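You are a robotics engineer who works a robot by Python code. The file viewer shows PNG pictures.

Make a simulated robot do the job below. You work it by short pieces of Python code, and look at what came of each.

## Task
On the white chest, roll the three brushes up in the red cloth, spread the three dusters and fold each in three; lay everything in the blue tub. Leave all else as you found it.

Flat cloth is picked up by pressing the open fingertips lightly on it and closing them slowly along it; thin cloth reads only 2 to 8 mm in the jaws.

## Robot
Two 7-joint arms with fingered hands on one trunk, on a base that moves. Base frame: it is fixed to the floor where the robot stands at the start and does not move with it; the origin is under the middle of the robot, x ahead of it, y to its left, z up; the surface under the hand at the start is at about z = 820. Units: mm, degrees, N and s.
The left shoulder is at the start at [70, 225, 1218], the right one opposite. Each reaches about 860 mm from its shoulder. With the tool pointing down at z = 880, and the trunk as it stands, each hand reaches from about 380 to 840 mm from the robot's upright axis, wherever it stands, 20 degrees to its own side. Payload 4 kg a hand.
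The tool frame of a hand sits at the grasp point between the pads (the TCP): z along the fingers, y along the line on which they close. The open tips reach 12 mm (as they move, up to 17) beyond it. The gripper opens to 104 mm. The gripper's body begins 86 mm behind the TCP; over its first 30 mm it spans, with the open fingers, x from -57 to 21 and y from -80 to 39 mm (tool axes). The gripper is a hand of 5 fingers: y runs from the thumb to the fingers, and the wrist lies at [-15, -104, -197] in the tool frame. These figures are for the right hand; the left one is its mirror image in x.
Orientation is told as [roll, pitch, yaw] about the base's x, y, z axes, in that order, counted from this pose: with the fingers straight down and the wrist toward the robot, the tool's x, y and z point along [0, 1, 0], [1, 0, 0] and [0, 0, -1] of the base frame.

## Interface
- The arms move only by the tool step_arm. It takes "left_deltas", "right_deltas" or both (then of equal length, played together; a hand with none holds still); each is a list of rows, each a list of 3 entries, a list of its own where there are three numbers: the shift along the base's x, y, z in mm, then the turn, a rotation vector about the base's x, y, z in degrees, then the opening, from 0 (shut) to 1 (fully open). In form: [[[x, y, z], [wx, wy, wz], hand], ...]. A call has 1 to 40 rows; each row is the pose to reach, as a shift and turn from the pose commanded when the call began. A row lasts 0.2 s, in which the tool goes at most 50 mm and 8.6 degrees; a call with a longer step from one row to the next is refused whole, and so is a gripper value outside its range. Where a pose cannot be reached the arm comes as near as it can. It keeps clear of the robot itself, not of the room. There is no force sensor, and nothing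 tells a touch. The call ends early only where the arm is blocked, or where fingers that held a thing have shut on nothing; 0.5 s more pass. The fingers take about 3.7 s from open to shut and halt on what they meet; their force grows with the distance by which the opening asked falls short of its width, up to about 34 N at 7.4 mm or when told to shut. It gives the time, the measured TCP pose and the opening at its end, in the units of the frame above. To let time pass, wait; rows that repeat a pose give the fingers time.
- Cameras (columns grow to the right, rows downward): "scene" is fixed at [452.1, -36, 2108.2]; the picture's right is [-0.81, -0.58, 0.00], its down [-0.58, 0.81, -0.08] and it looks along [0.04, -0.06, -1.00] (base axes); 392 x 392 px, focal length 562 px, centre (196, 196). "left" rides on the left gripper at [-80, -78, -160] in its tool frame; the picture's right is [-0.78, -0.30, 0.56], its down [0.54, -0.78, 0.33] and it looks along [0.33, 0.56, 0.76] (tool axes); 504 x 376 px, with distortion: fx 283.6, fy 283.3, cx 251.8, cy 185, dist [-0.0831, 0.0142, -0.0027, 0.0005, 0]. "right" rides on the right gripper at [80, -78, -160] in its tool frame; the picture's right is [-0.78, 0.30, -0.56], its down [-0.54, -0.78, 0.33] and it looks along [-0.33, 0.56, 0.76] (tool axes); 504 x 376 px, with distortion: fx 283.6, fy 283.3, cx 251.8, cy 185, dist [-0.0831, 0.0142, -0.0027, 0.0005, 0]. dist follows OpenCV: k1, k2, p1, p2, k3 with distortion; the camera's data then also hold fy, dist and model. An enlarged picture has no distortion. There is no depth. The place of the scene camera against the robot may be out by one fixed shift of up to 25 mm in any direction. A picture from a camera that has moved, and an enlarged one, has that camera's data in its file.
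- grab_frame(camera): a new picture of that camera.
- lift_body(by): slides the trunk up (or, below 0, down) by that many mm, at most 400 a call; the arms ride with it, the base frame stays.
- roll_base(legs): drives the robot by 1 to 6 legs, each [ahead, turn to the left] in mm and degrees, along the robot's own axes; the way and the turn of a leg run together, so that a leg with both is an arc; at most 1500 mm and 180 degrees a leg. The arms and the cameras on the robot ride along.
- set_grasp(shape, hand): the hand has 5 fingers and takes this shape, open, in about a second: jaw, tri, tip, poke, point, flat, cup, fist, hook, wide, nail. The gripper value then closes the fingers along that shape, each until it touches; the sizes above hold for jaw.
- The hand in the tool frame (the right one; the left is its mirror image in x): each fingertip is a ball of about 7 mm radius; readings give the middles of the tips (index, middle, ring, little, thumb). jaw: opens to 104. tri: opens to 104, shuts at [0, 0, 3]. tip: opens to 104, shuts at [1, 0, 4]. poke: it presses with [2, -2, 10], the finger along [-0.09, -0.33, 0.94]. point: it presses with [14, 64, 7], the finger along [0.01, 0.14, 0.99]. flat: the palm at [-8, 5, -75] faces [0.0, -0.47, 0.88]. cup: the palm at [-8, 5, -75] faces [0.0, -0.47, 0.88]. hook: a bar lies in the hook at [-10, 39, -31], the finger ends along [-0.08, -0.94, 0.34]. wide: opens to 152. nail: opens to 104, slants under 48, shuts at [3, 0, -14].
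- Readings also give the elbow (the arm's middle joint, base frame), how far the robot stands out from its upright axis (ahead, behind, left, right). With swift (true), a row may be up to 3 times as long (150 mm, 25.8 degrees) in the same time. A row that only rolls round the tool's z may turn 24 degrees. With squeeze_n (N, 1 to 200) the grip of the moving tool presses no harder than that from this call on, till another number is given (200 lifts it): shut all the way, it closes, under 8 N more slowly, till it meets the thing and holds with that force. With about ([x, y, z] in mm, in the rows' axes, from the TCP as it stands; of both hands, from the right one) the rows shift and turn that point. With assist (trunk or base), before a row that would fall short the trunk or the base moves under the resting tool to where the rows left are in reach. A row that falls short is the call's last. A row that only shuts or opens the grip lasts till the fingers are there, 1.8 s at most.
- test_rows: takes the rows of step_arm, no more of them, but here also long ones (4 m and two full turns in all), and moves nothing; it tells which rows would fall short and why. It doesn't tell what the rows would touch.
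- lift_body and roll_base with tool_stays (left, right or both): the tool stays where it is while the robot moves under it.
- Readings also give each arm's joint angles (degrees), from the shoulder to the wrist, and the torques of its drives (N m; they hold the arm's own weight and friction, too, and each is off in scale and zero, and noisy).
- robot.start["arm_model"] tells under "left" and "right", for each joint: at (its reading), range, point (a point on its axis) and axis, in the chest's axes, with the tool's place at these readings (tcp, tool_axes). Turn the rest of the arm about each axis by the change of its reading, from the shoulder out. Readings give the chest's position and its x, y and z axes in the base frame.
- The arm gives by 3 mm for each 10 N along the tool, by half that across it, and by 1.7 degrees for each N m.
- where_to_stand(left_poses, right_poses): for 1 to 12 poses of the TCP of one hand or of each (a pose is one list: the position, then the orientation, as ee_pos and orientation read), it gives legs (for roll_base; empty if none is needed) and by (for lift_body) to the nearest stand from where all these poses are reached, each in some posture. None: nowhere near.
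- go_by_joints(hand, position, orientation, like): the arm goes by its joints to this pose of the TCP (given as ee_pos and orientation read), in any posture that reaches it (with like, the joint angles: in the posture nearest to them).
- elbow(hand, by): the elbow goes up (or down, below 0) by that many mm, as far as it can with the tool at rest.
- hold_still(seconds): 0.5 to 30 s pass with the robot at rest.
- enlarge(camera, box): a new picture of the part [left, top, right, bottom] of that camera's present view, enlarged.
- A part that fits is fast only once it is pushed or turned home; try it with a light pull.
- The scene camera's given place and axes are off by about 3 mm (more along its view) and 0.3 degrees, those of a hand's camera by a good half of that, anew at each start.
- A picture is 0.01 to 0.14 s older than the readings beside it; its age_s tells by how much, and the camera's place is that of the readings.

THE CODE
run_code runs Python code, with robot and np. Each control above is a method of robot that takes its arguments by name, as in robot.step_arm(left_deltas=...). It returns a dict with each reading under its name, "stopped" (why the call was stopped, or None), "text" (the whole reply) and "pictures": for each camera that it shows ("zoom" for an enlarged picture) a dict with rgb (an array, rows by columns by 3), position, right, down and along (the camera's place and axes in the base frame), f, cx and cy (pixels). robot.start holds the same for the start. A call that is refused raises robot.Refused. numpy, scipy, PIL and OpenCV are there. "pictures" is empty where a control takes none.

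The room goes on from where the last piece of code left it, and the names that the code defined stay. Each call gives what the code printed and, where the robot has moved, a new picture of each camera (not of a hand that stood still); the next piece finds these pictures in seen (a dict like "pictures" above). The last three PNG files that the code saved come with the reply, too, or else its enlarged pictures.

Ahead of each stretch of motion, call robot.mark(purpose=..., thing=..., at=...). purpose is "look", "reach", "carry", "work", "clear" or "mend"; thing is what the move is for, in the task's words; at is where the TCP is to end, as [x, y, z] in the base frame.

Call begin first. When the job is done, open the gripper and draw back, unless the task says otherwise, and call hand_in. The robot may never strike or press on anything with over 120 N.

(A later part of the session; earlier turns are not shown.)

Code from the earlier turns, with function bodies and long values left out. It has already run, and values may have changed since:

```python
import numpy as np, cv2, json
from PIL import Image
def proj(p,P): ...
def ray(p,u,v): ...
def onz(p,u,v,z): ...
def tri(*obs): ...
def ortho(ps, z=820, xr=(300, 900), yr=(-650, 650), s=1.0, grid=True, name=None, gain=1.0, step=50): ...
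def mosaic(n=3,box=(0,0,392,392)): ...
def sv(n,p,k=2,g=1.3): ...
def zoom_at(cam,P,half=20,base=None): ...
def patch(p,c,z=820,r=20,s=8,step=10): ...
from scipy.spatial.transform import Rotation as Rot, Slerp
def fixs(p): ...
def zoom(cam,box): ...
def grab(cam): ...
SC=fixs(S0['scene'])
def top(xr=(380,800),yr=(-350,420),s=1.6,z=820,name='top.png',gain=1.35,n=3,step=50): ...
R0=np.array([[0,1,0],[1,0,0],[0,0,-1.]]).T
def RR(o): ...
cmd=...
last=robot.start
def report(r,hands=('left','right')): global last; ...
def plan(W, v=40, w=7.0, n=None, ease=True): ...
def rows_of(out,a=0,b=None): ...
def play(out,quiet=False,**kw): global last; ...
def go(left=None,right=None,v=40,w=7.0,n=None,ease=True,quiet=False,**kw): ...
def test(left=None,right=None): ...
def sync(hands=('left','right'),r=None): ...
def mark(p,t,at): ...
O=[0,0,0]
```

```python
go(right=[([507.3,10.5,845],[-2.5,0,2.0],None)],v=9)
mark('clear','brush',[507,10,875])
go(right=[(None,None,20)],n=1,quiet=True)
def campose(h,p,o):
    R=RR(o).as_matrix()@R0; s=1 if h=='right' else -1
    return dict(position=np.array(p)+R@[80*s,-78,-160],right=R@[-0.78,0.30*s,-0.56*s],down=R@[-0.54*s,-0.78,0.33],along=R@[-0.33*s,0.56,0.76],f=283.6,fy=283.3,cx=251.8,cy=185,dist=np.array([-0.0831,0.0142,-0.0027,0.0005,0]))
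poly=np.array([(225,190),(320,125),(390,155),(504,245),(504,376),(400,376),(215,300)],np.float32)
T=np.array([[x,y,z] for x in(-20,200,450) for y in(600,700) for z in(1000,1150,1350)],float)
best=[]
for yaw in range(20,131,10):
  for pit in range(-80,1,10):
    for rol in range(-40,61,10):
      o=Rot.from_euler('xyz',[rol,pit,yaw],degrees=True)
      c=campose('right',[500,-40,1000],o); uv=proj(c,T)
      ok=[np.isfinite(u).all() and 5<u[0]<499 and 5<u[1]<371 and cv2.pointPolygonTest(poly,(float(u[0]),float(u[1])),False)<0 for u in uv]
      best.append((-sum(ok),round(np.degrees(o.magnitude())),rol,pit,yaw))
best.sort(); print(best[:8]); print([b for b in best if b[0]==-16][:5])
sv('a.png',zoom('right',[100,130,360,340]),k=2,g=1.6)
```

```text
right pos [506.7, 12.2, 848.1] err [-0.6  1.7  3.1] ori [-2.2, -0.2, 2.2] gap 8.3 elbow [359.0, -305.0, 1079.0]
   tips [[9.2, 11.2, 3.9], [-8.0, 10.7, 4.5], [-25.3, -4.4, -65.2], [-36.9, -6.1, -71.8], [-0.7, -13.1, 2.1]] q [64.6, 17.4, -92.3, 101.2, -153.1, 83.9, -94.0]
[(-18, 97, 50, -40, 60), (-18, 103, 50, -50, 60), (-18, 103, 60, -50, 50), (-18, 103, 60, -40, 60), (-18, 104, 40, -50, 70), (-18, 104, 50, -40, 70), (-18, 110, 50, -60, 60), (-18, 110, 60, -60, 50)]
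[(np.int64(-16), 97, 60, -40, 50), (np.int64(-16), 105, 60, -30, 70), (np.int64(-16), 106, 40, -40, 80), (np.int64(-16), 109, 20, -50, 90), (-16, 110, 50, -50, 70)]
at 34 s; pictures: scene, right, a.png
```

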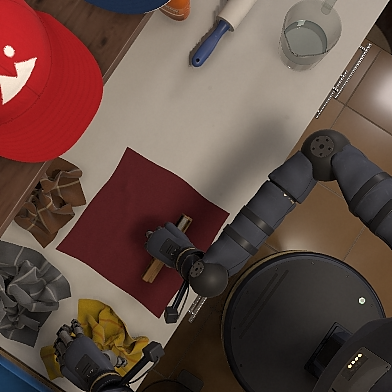

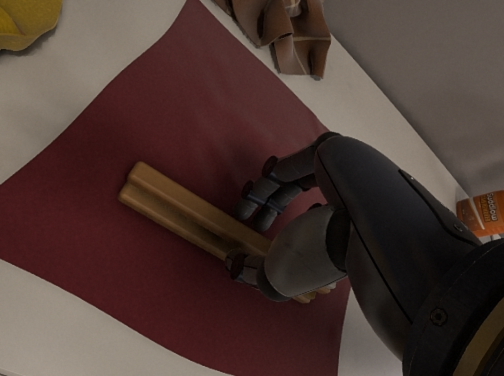

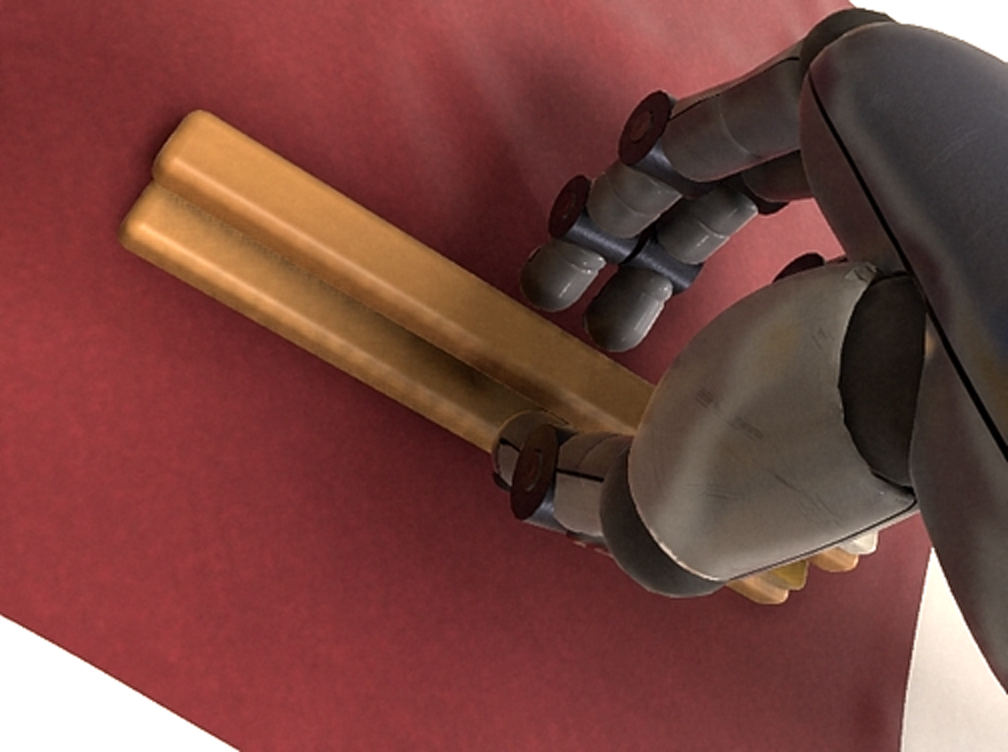

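```python
def bodypts(h,p,o):
    R=RR(o).as_matrix()@R0; s=1 if h=='right' else -1
    return dict(wrist=np.round(np.array(p)+R@[-15*s,-104,-197]),cam=np.round(np.array(p)+R@[80*s,-78,-160]),z=np.round(R[:,2],2))
for o in([50,-40,60],[35,-45,75],[20,-50,90]):
    print(o,bodypts('right',[520,-30,1000],o))
    test(right=[([507,5,890],O,1),([520,-30,1000],o,1)])
```

```text
[50, -40, 60] {'wrist': array([ 582., -243., 1021.]), 'cam': array([ 499., -209., 1076.]), 'z': array([-0.46,  0.74, -0.49])}
every row is in reach
right fingertips at the last pose, as now bent (base frame): [[517.0, -16.0, 1015.0], [531.0, -14.0, 1005.0], [564.0, -74.0, 1011.0], [575.0, -78.0, 1007.0], [511.0, -39.0, 988.0]]
[35, -45, 75] {'wrist': array([ 594., -238., 1034.]), 'cam': array([ 499., -211., 1070.]), 'z': array([-0.4 ,  0.71, -0.58])}
every row is in reach
right fingertips at the last pose, as now bent (base frame): [[513.0, -16.0, 1014.0], [529.0, -13.0, 1007.0], [564.0, -71.0, 1020.0], [576.0, -74.0, 1018.0], [515.0, -39.0, 986.0]]
[20, -50, 90] {'wrist': array([ 601., -235., 1036.]), 'cam': array([ 500., -216., 1054.]), 'z': array([-0.34,  0.72, -0.6 ])}
every row is in reach
right fingertips at the last pose, as now bent (base frame): [[509.0, -17.0, 1014.0], [526.0, -13.0, 1010.0], [563.0, -69.0, 1026.0], [575.0, -71.0, 1026.0], [518.0, -38.0, 985.0]]
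at 34 s; pictures: scene
```

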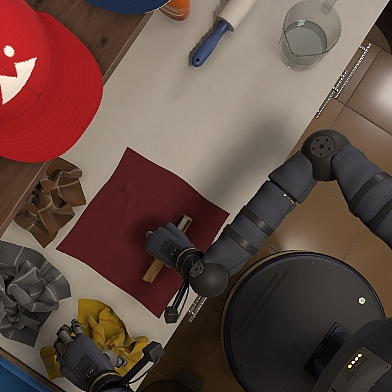

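```python
mark('look','obstacle beside the blue tub',[470,0,1030])
go(right=[([507,8,885],[0,0,4],26),([470,0,1030],[48,-40,60],34)],v=[20,40],w=8)
LK=grab('right'); sv('a.png',LK,k=2.4,g=1.6)
top(xr=(400,740),yr=(-180,200),s=2.6,z=826,step=20,name='top.png',n=2);
```

```text
right pos [490.6, 2.9, 992.4] err [ 20.6   2.9 -37.6] ori [34.4, -20.4, 42.1] gap 30.4 elbow [289.0, -449.0, 1112.0]
   tips [[9.6, 23.2, 3.9], [-9.7, 23.7, 3.4], [-24.9, -6.9, -54.6], [-36.2, -8.1, -61.5], [-1.2, -23.0, 3.3]] q [63.2, 45.9, -77.1, 107.8, -84.0, 25.9, -172.7]
at 37 s; pictures: scene, right, a.png, top.png
```

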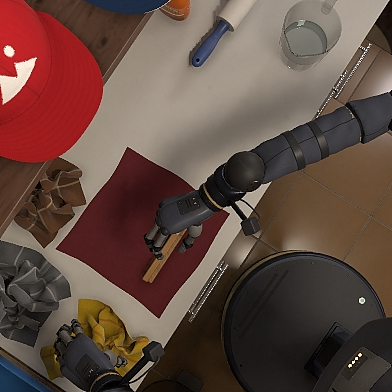

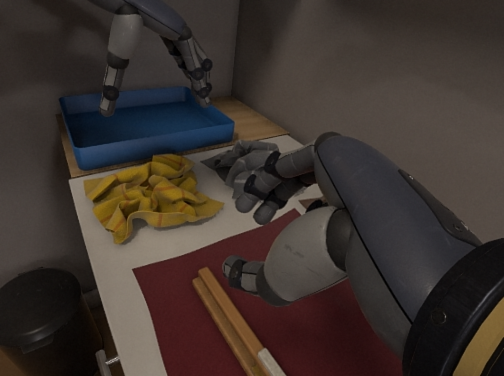

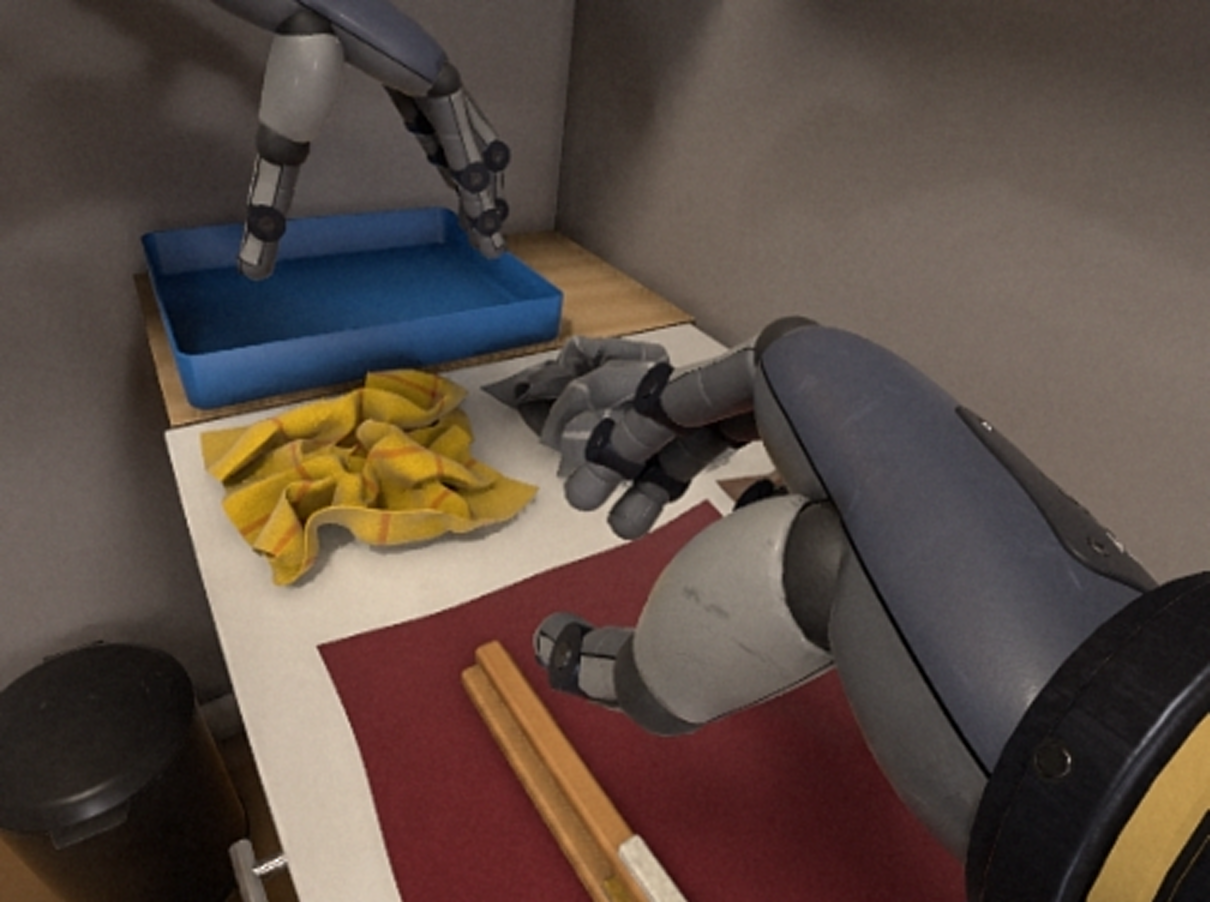

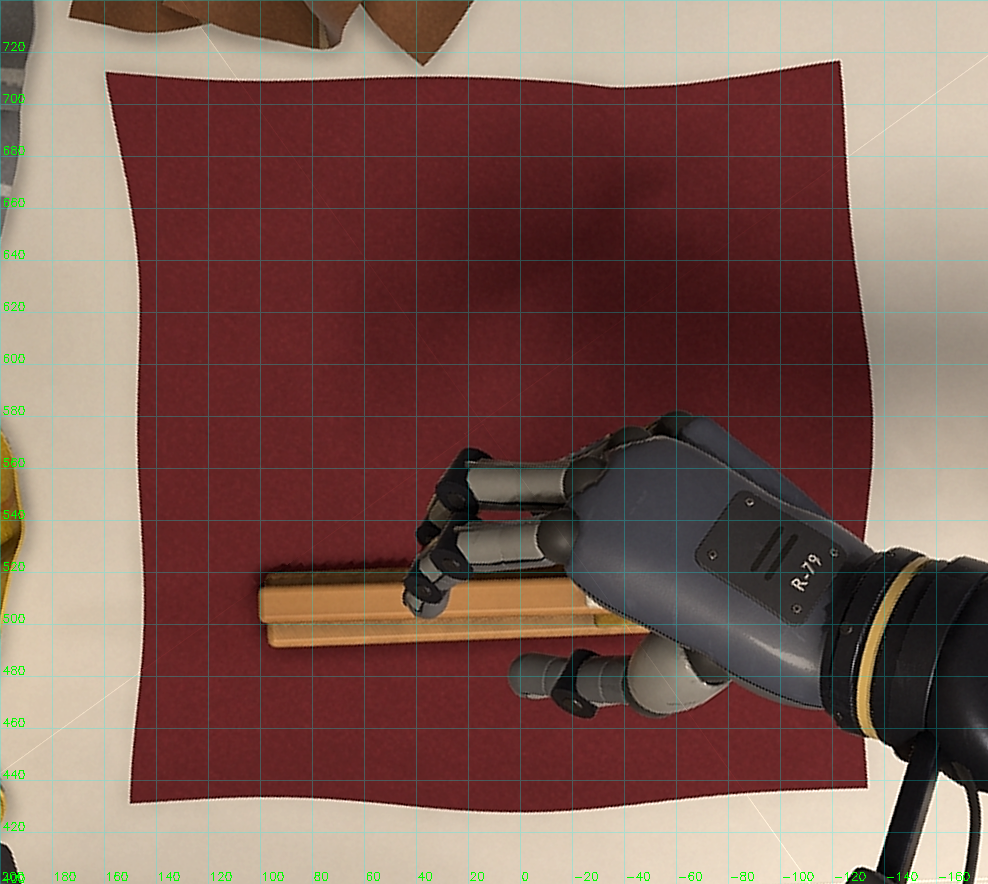

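```python
print(last['text'][-900:])
for nm,(u,v),z in [('corner',(555,230),820),('tableNL',(134,272),820),('tableNR',(170,425),820),('rimNL',(141,236),865),('rimFL',(447,208),865),('rimFR',(562,292),865),('rimNR',(178,360),865),('botNR',(197,407),820),('botFR',(558,335),820),('inNL',(158,277),823),('inFL',(440,243),823),('chestNL',(165,431),820),('chestFL',(693,324),820)]:
    print(nm,np.round(onz(LK,u/2.4,v/2.4,z)))
AM=robot.start['arm_model']
def fk(h,q,chest=np.array([0,0,1218.]),Rc=np.eye(3)):
    m=AM[h]; R=np.eye(3); t=np.zeros(3); pts=[]
    for i in range(7):
        a=np.array(m['axis'][i]); a=a/np.linalg.norm(a); p=np.array(m['point'][i])
        pts.append(R@p+t)
        Ri=Rot.from_rotvec(a*np.radians(q[i]-m['at'][i])).as_matrix()
        t=R@(p-Ri@p)+t; R=R@Ri
    return Rc@(R@np.array(m['tcp'])+t)+chest, Rc@R@np.array(m['tool_axes']).T, np.array(pts)@Rc.T+chest
from scipy.optimize import least_squares
def ik(h,p,o,q0,ez=None,chest=np.array([0,0,1218.]),Rc=np.eye(3)):
    Rt=RR(o).as_matrix()@R0; rg=np.array(AM[h]['range']); q0=np.clip(np.array(q0,float),rg[:,0]+1,rg[:,1]-1)
    def f(q):
        P,R,pts=fk(h,q,chest,Rc)
        e=[P-p,Rot.from_matrix(R@Rt.T).as_rotvec()*200,(q-q0)*0.02]
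        if ez is not None: e.append([(pts[3][2]-ez)*0.1])
        return np.concatenate(e)
    s=least_squares(f,q0,bounds=(rg[:,0],rg[:,1])); P,R,pts=fk(h,s.x,chest,Rc)
    return np.round(s.x,1),round(float(np.linalg.norm(s.fun[:6])),1),np.round(pts[3])
print(fk('right',last['right_joint angles'])[0],last['right_ee_pos'])
qr=[63,46,-77,108,96,-26,7]
for p,o in [([470,0,1030],[48,-40,60]),([445,-100,835],O),([700,-100,835],O),([380,-100,840],O),([500,10,835],[0,-35,0]),([500,10,835],[0,45,0])]:
    print(p,o,ik('right',p,o,qr if o[2] else [55,40,-70,110,35,-80,70]))
```

```text
04]
left_elbow: [234.0, 497.0, 1126.0]
right_ee_pos: [490.6, 2.9, 992.4]
right_orientation: [34.4, -20.4, 42.1]
right_finger_gap: 30.4
right_shape: tri
right_fingertips: [[9.6, 23.2, 3.9], [-9.7, 23.7, 3.4], [-24.9, -6.9, -54.6], [-36.2, -8.1, -61.5], [-1.2, -23.0, 3.3]]
right_joint angles: [63.2, 45.9, -77.1, 107.8, -84.0, 25.9, -172.7]
right_joint torques: [15.65, 1.51, 9.99, 1.72, 0.36, -0.91, -0.17]
right_elbow: [289.0, -449.0, 1112.0]
right hand out of reach, approached as far as the arm can: row 11 (row 11: joint 7 at its end (1 is at the shoulder); short by 10.0 mm and 7.0 degrees)
right joints allow a turn about the tool's z of: [0.0, 0.0]
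trunk travel left (down, up): [-713.0, 227.0]
robot x, y, heading: [0.4, 2.9, 0.3]
stands out: [580.0, 270.0, 570.0, 520.0]
chest position: [0.2, -0.4, 1217.9]
chest axes: [[1.0, -0.0012, -0.0003], [0.0012, 1.0, 0.0004], [0.0003, -0.0004, 1.0]]
corner [893. 730. 820.]
tableNL [369. 721. 820.]
tableNR [380. 401. 820.]
rimNL [384. 700. 865.]
rimFL [726. 717. 865.]
rimFR [739. 440. 865.]
rimNR [396. 416. 865.]
botNR [401. 420. 820.]
botFR [736. 436. 820.]
inNL [391. 691. 823.]
inFL [713. 709. 823.]
chestNL [376. 394. 820.]
chestFL [895. 412. 820.]
[489.95647508   4.14303271 992.86751883] [490.6, 2.9, 992.4]
[470, 0, 1030] [48, -40, 60] (array([ 42.8,  32.7, -47. ,  88.8, 134. , -59.4, -43.7]), 0.0, array([ 274., -391., 1018.]))
[445, -100, 835] [0, 0, 0] (array([ 45.5,  38.8, -78.7, 121.9,  15.5, -85.2,  79.6]), 0.0, array([ 265., -416., 1032.]))
[700, -100, 835] [0, 0, 0] (array([ 61.9,  17.8, -72.9,  62.4,  34.7, -58.3,  51.4]), 0.0, array([ 355., -307., 1073.]))
[380, -100, 840] [0, 0, 0] (array([ 41.1,  40.4, -82.1, 132.5,   9.2, -92.7,  84.4]), 0.0, array([ 246., -424., 1021.]))
[500, 10, 835] [0, -35, 0] (array([ 43.7,  18.6, -94.8, 104.1, -29.7, -88.3,  96.3]), 0.0, array([ 289., -311.,  986.]))
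[500, 10, 835] [0, 45, 0] (array([ 58.6,   4.8, -66.5,  62.4,  59.4, -96.5,  50.9]), 0.0, array([ 356., -234., 1053.]))
at 37 s; pictures: none, as the robot has not moved
```

```python
q0=np.array(last['right_joint angles']); q1,e,el=ik('right',[470,0,1030],[48,-40,60],[60,44,-72,104,110,-45,-20],ez=1080); print(q1,e,el)
for t in np.linspace(0,1,9):
    P,R,pts=fk('right',q0+(q1-q0)*t); print(np.round(P),'cam',np.round(P+R@[80,-78,-160]),'wrist',np.round(pts[5]))
```

```text
[ 57.   39.8 -70.   88.8 155.8 -51.2 -57.8] 0.0 [ 296. -422. 1079.]
[490.   4. 993.] cam [ 406. -105. 1132.] wrist [ 461. -190. 1101.]
[ 503.   27. 1066.] cam [ 471. -128. 1180.] wrist [ 470. -192. 1096.]
[ 561.   12. 1117.] cam [ 546. -175. 1171.] wrist [ 479. -195. 1091.]
[ 631.  -28. 1113.] cam [ 590. -218. 1106.] wrist [ 488. -198. 1086.]
[ 673.  -65. 1056.] cam [ 579. -233. 1023.] wrist [ 497. -201. 1080.]
[661. -76. 978.] cam [ 524. -215.  971.] wrist [ 505. -204. 1075.]
[601. -55. 931.] cam [ 462. -182.  980.] wrist [ 513. -208. 1068.]
[524. -19. 948.] cam [ 429. -164. 1038.] wrist [ 520. -211. 1062.]
[ 470.   -0. 1030.] cam [ 443. -177. 1107.] wrist [ 527. -215. 1055.]
at 37 s; pictures: none, as the robot has not moved
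```

```python
def play(out,quiet=False,**kw):
    global last
    N=len(next(iter(out.values()))[0])
    for a in range(0,N,40):
        b=min(N,a+40); r=robot.step_arm(**rows_of(out,a,b),**kw); last=r
        for h,(p,q,g) in out.items(): cmd[h]=dict(p=p[b-1].copy(),r=q[b-1],g=float(g[b-1]))
        short='out of reach' in r['text']
        if r.get('stopped') or short:
            print([l for l in r['text'].split('\n') if 'out of reach' in l or 'stopped' in l]); 
            r2=dict(r); r2['stopped']=None; report(r2,list(out)); sync(list(out),r); raise RuntimeError('stopped')
    if not quiet: report(r,list(out))
    return r
mark('look','obstacle beside the blue tub',[470,0,1050])
r=robot.go_by_joints(hand='right',position=[470,0,1050],orientation=[48,-40,60],like=[57,40,-70,89,150,-51,-55])
cmd['right'].update(p=np.array([470,0,1050.]),r=RR([48,-40,60]),g=30.4/104); report(r,['right'])
LK2=grab('right'); sv('a.png',LK2,k=2.4,g=1.6)
```

```text
right pos [470.6, 0.2, 1050.0] err [0.6 0.2 0. ] ori [47.8, -40.1, 60.2] gap 31.1 elbow [293.0, -418.0, 1068.0]
   tips [[9.6, 23.2, 3.9], [-9.7, 23.7, 3.4], [-24.9, -6.9, -54.6], [-36.2, -8.1, -61.5], [-1.4, -24.2, 3.1]] q [54.2, 38.7, -62.4, 90.5, 148.8, -52.5, -50.6]
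at 43 s; pictures: scene, right, a.png
```

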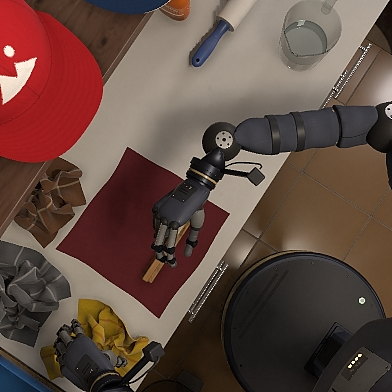

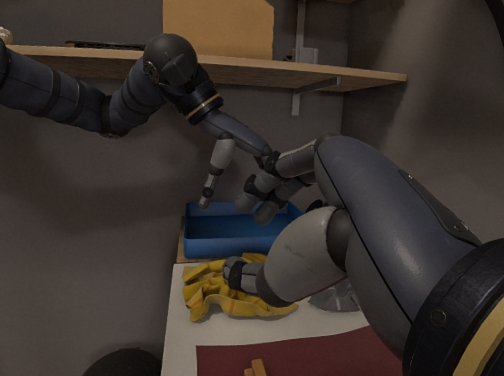

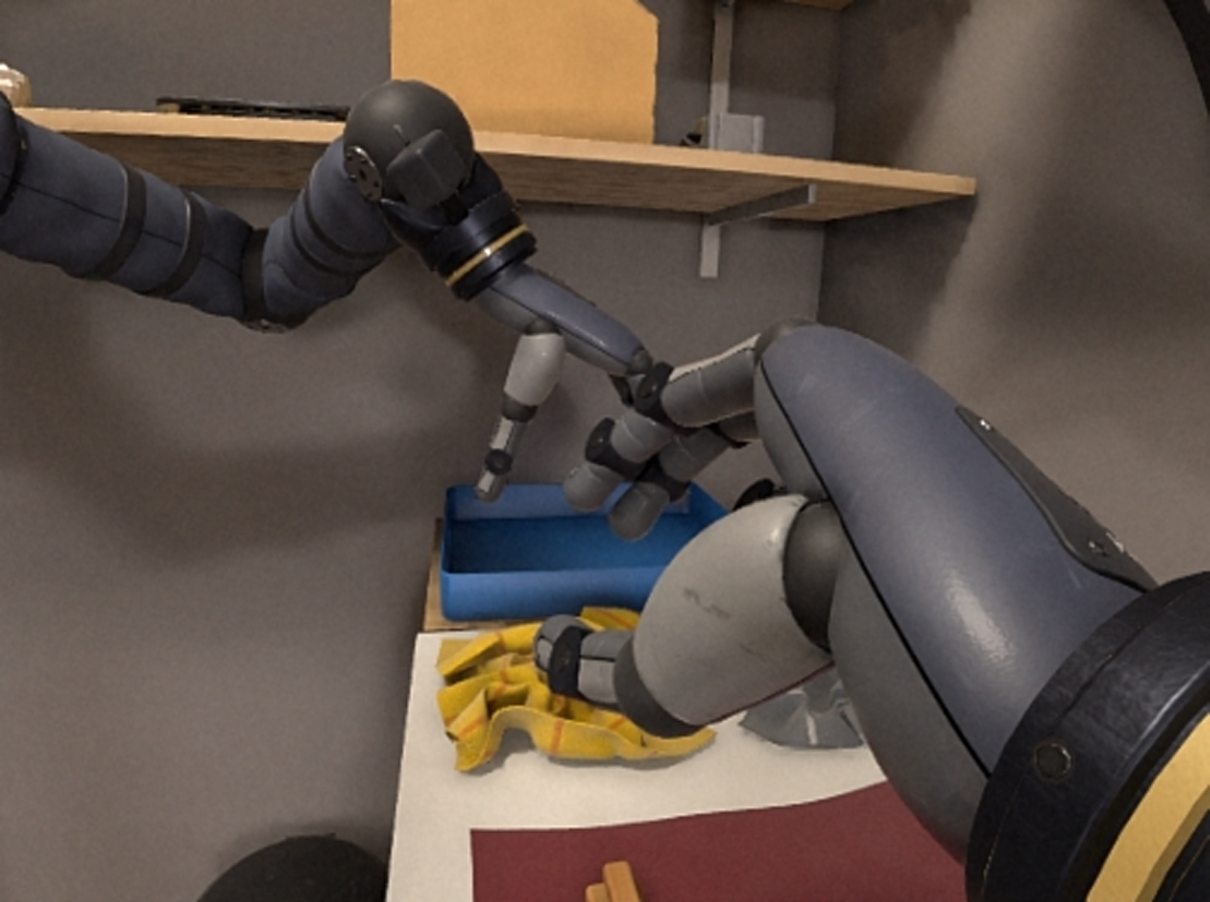

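```python
def onplane(p,u,v,P0,n):
    d=ray(p,u,v); n=np.array(n,float); return p['position']+d*((np.array(P0)-p['position'])@n)/(d@n)
nL=[-0.04,1,0]; nB=[1,0.04,0]
k=2.4
for u,v in[(822,222),(520,204),(200,188),(708,277),(822,300)]: print('wall',np.round(onplane(LK2,u/k,v/k,[893,730,820],nL)))
zs=onplane(LK2,822/k,222/k,[893,730,820],nL)[2]
for u,v in[(975,195),(812,183),(600,165),(300,140),(50,131)]: print('front',np.round(onz(LK2,u/k,v/k,zs)), np.round(onplane(LK2,u/k,v/k,[893,730,820],nB)) if u>900 else '')
for a,b in[((141,236),(446,490)),((178,360),(442,574)),((197,407),(446,620)),((165,431),(417,634)),((318,647),(471,830)),((447,208),(690,484)),((158,277),(460,520))]:
    X,e=tri((LK,a[0]/k,a[1]/k),(LK2,b[0]/k,b[1]/k)); print(np.round(X),e)
sv('a.png',zoom('right',[0,0,300,150]),k=2.4,g=1.6)
```

```text
wall [ 886.  730. 1233.]
wall [ 475.  713. 1230.]
wall [ 101.  698. 1233.]
wall [ 726.  723. 1151.]
wall [ 897.  730. 1127.]
front [ 888.  419. 1233.] [ 905.  440. 1236.]
front [ 729.  434. 1233.] 
front [ 532.  423. 1233.] 
front [ 299.  385. 1233.] 
front [ 120.  381. 1233.] 
[385. 663. 877.] [1.1, 1.1]
[398. 384. 882.] [1.4, 1.4]
[401. 401. 831.] [0.6, 0.6]
[376. 380. 829.] [0.3, 0.3]
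[430. 142. 832.] [0.3, 0.3]
[693. 634. 891.] [1.3, 1.3]
[392. 769. 795.] [4.0, 4.0]
at 43 s; pictures: a.png
```

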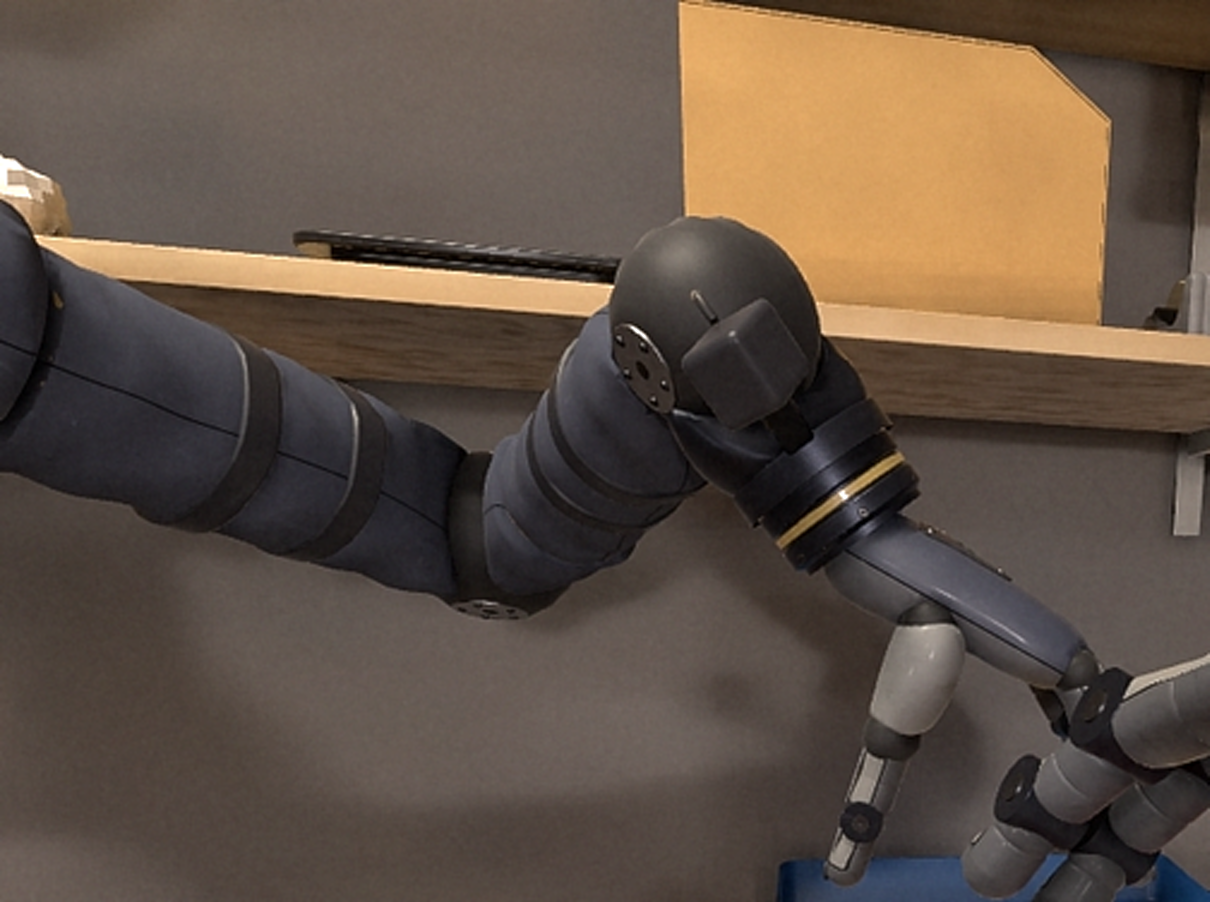

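```python
mark('reach','red cloth',[455,128,848])
r=robot.set_grasp(shape='tri',hand='left'); cmd['left']['g']=1.0
go(left=[([470,165,930],[0,0,0],55),([455,129,848],[0,-1.5,0],25)],right=[([470,-110,950],[8,-8,10],27),([457,-105,848],[0,-1.5,0],25)],v=40,w=8)
def pair(xr,yl,yr_,z=822,s=4,name='b.png',gain=1.6,step=10):
    a=ortho(grab('left'),z=z,xr=xr,yr=yl,s=s,gain=gain,step=step); b=ortho(grab('right'),z=z,xr=xr,yr=yr_,s=s,gain=gain,step=step)
    Image.fromarray(np.hstack([a,b])).save(name)
pair((400,560),(40,190),(-170,-20),step=20)
top(xr=(380,740),yr=(-200,220),s=2.4,z=822,step=20,name='top.png',n=2);
```

```text
left pos [453.4, 131.3, 849.2] err [-1.6  2.3  1.2] ori [0.2, -1.8, 0.2] gap 25.6 elbow [240.0, 438.0, 1031.0]
   tips [[-8.0, 17.5, 2.4], [8.9, 17.6, 3.0], [24.9, -6.6, -57.1], [36.5, -8.2, -63.3], [-0.8, -12.5, 1.2]] q [40.9, 43.5, -71.2, 124.6, 14.9, -83.6, 74.4]
right pos [456.9, -104.9, 847.4] err [-0.1  0.1 -0.6] ori [-0.1, -1.4, 0.2] gap 25.7 elbow [299.0, -423.0, 1086.0]
   tips [[9.1, 20.0, 3.9], [-9.0, 20.0, 3.5], [-24.9, -6.9, -54.6], [-36.2, -8.1, -61.5], [1.7, -21.0, 2.8]] q [60.5, 40.3, -93.1, 122.1, 20.3, -81.4, 89.1]
at 48 s; pictures: scene, right, left, b.png, top.png
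```

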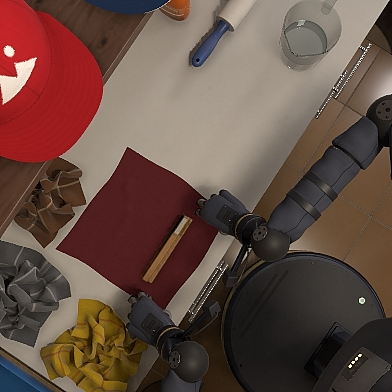

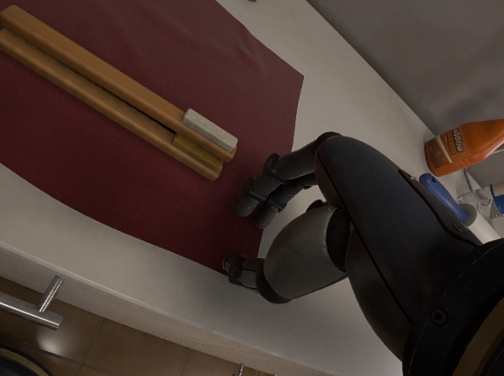

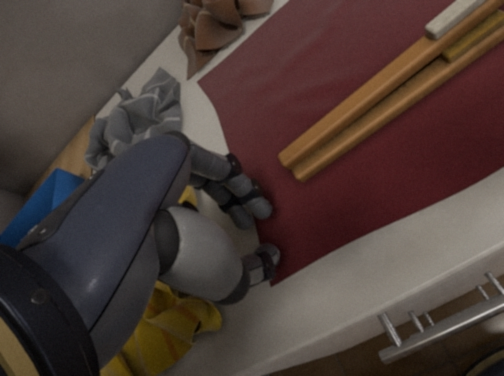

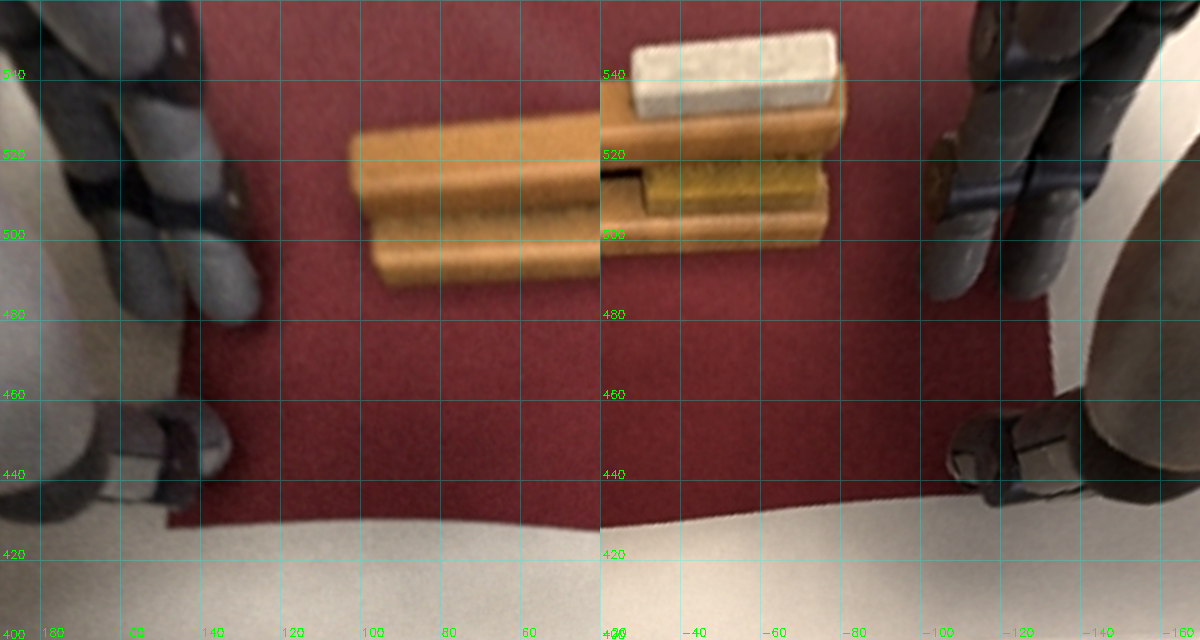

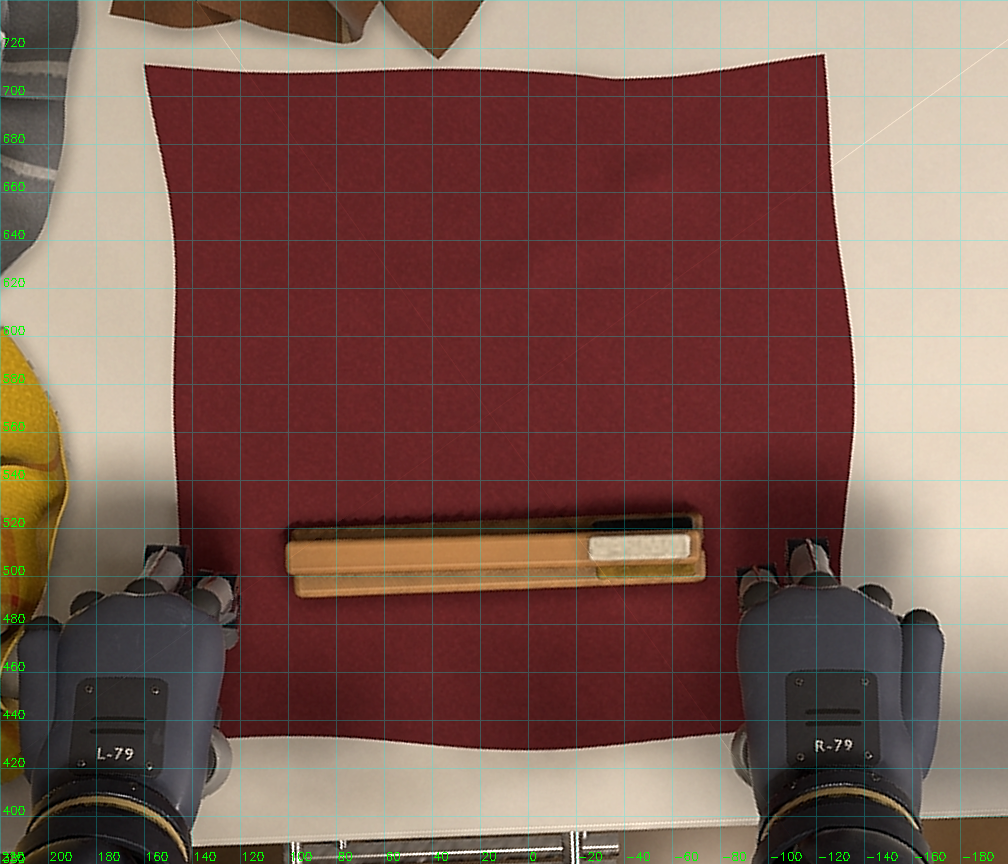

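```python
r=robot.grab_frame(camera='left'); print(r.keys()); print(r['text'][:600])
r=robot.test_rows(left_deltas=[[[0,0,0],[0,0,0],25/104]]); print(r['text'])
sv('a.png',zoom('left',[190,150,330,300]),k=1.6,g=2); sv('b.png',zoom('right',[174,150,314,300]),k=1.6,g=2)
```

```text
dict_keys(['stopped', 'text', 'taken', 'pictures'])
taken
every row is in reach
left fingertips at the last pose, as now bent (base frame): [[472.0, 123.0, 847.0], [472.0, 140.0, 847.0], [445.0, 156.0, 906.0], [444.0, 168.0, 912.0], [441.0, 130.0, 848.0]]
at 48 s; pictures: scene, a.png, b.png
```

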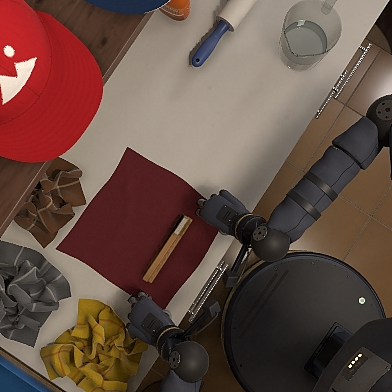

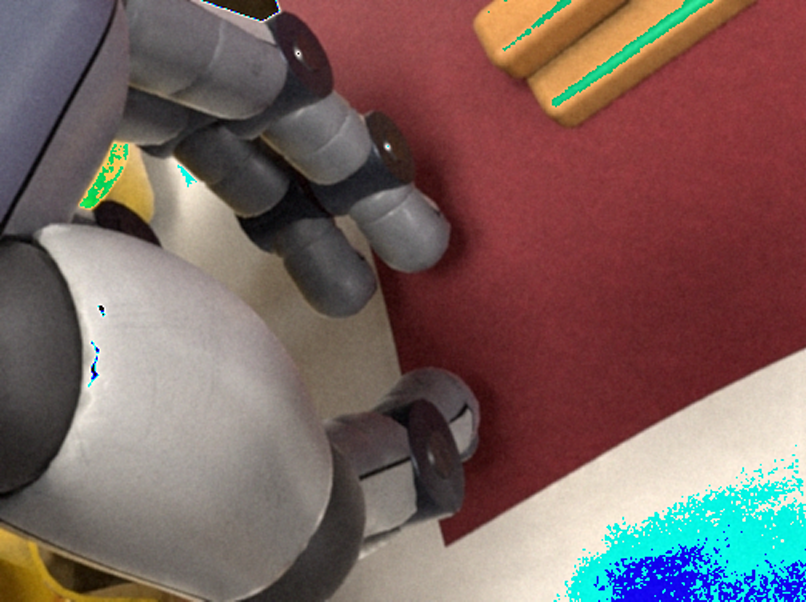

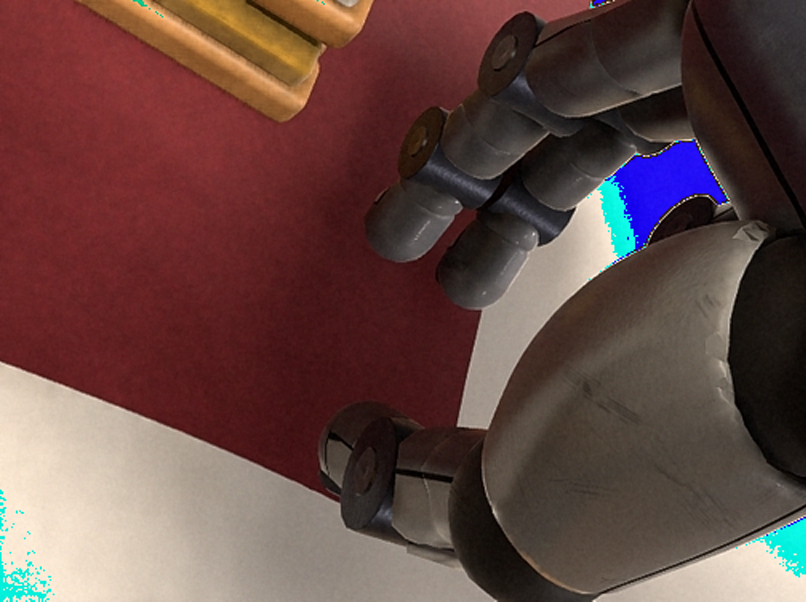

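```python
def sv(n,p,k=2,g=1.3):
    im=np.clip(p['rgb'].astype(float)*g,0,255).astype(np.uint8); Image.fromarray(cv2.resize(im,None,fx=k,fy=k,interpolation=cv2.INTER_CUBIC)).save(n)
def tips2(name='a.png',g=1.8,box=(170,130,370,330)):
    a=zoom('left',box)['rgb']; b=zoom('right',[504-box[2],box[1],504-box[0],box[3]])['rgb']
    im=np.clip(np.hstack([a,b]).astype(float)*g,0,255).astype(np.uint8); Image.fromarray(cv2.resize(im,None,fx=1.5,fy=1.5,interpolation=cv2.INTER_CUBIC)).save(name)
sync()
mark('reach','red cloth',[453,127,831])
r=go(left=[([453,126,831],[0,-1.5,0],29)],right=[([459.5,-106,831],[0,-1.5,0],25)],v=6)
print(r['left_joint torques'],r['right_joint torques'])
tips2()
```

```text
left pos [453.1, 125.9, 832.6] err [ 0.1 -0.1  1.6] ori [-0.2, -1.4, -0.4] gap 29.2 elbow [240.0, 435.0, 1027.0]
   tips [[-8.4, 20.4, 4.4], [9.2, 21.0, 4.1], [24.9, -7.4, -54.6], [37.4, -8.1, -62.1], [0.7, -21.5, 3.2]] q [40.4, 42.8, -73.0, 122.2, 13.7, -81.1, 75.1]
right pos [459.6, -105.6, 833.3] err [0.1 0.4 2.3] ori [0.0, -1.4, -0.3] gap 25.7 elbow [297.0, -421.0, 1080.0]
   tips [[9.1, 20.0, 3.9], [-9.0, 20.0, 3.5], [-24.9, -6.9, -54.6], [-36.2, -8.1, -61.5], [-0.8, -20.3, 3.3]] q [59.0, 39.8, -93.6, 119.9, 18.7, -79.8, 89.5]
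[10.55, 3.26, 4.39, 3.32, -0.35, 0.13, -0.02] [13.64, 2.31, 6.29, 2.45, -0.13, -0.34, -0.2]
at 51 s; pictures: scene, right, left, a.png
```

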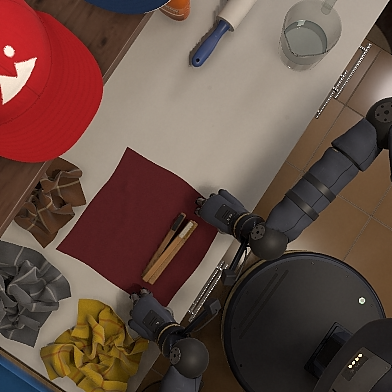

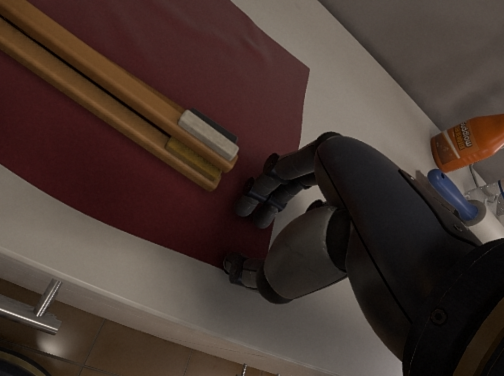

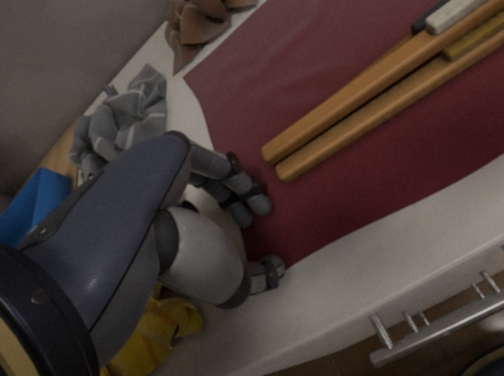

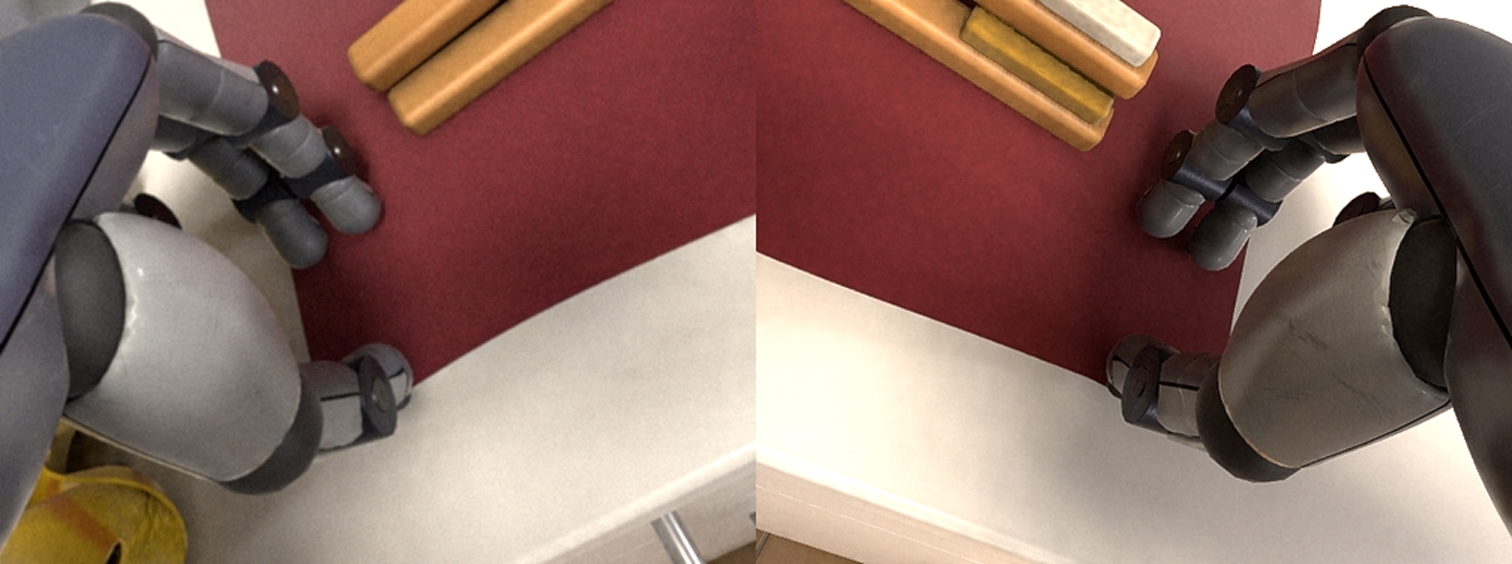

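```python
top(xr=(420,600),yr=(-140,160),s=4,z=828,step=20,name='top.png',n=2)
sv('a.png',zoom('right',[0,0,290,220]),k=2.2,g=1.8); sv('b.png',zoom('left',[230,0,504,220]),k=2.2,g=1.8)
```

```text
at 56 s; pictures: top.png, a.png, b.png
```

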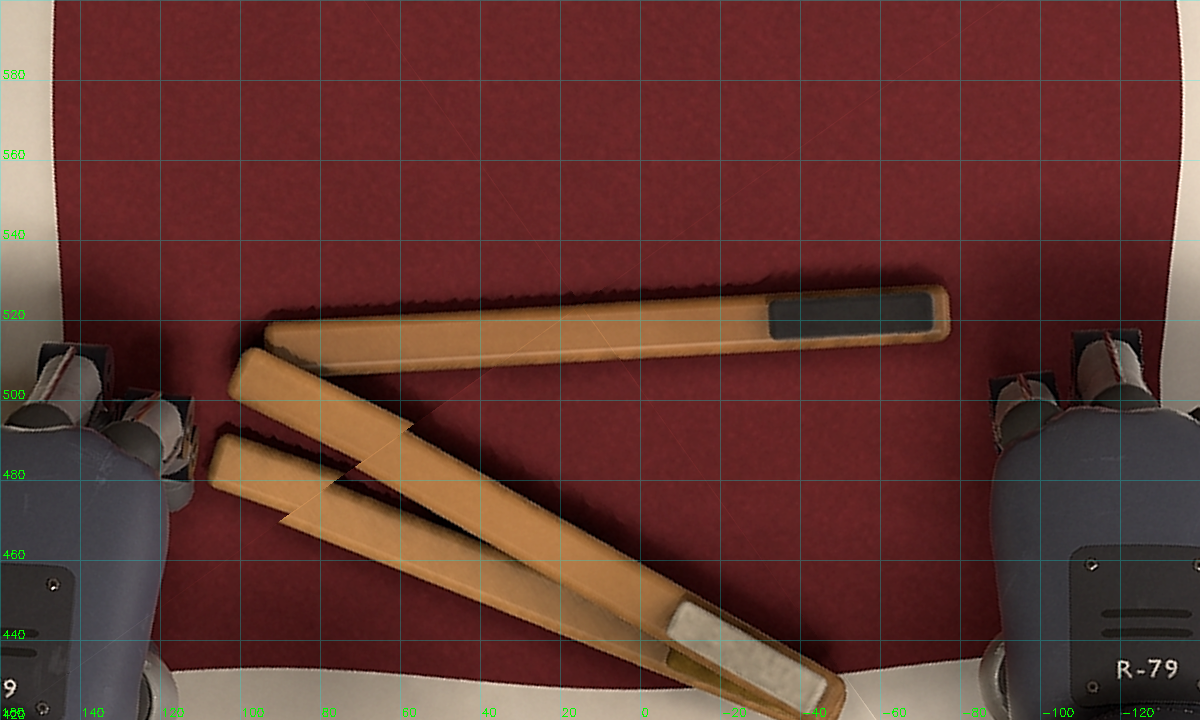

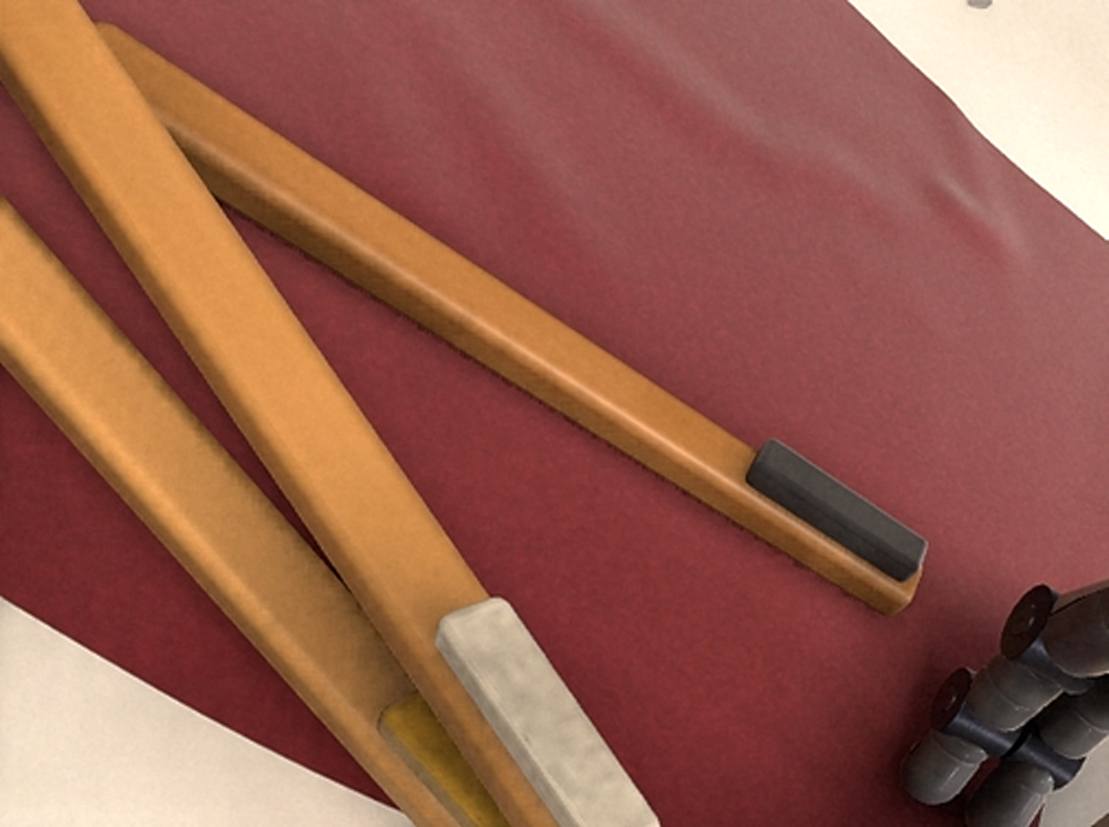

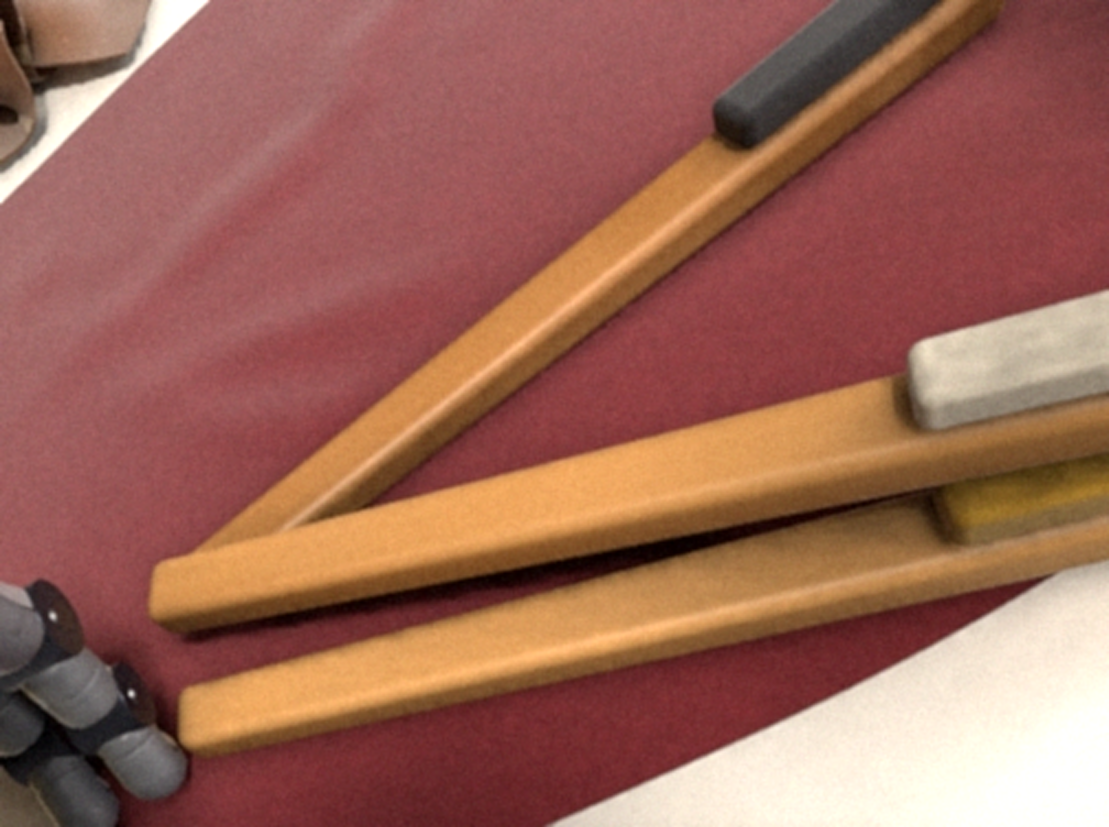

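```python
mark('mend','brushes',[470,-110,875])
r=go(left=[([460,175,880],None,None)],right=[([462,-125,875],None,None)],v=25)
def top1(xr,yr,s=3,z=822,name='top.png',gain=1.35,step=20):
    C=np.array([[x,y,z] for x in xr for y in yr]); uv=proj(SC,C)
    l,t=np.clip(uv.min(0)-2,0,392); r,b=np.clip(uv.max(0)+2,0,392)
    p=zoom('scene',(l,t,r,b)); ortho(p,z=z,xr=xr,yr=yr,s=s,name=name,gain=gain,step=step); return p
top1((370,560),(-110,140),s=4,z=828,name='a.png'); top1((370,560),(-110,140),s=4,z=828,name='b.png');
```

```text
left pos [459.8, 175.0, 880.1] err [-0.2  0.   0.1] ori [-0.1, -1.4, -0.3] gap 28.4 elbow [224.0, 475.0, 1067.0]
   tips [[-8.4, 20.4, 4.4], [9.2, 21.0, 4.1], [24.9, -7.4, -54.6], [37.4, -8.1, -62.1], [-0.8, -22.6, 3.8]] q [43.4, 52.4, -67.6, 128.0, 22.9, -79.7, 71.1]
right pos [462.4, -125.1, 875.7] err [ 0.4 -0.1  0.7] ori [0.2, -1.7, -0.3] gap 25.9 elbow [292.0, -443.0, 1106.0]
   tips [[9.1, 20.0, 3.9], [-9.0, 20.0, 3.5], [-24.9, -6.9, -54.6], [-36.2, -8.1, -61.5], [0.0, -22.0, 3.1]] q [63.4, 44.6, -91.3, 125.2, 24.1, -81.1, 87.3]
at 59 s; pictures: scene, right, left, a.png, b.png
```

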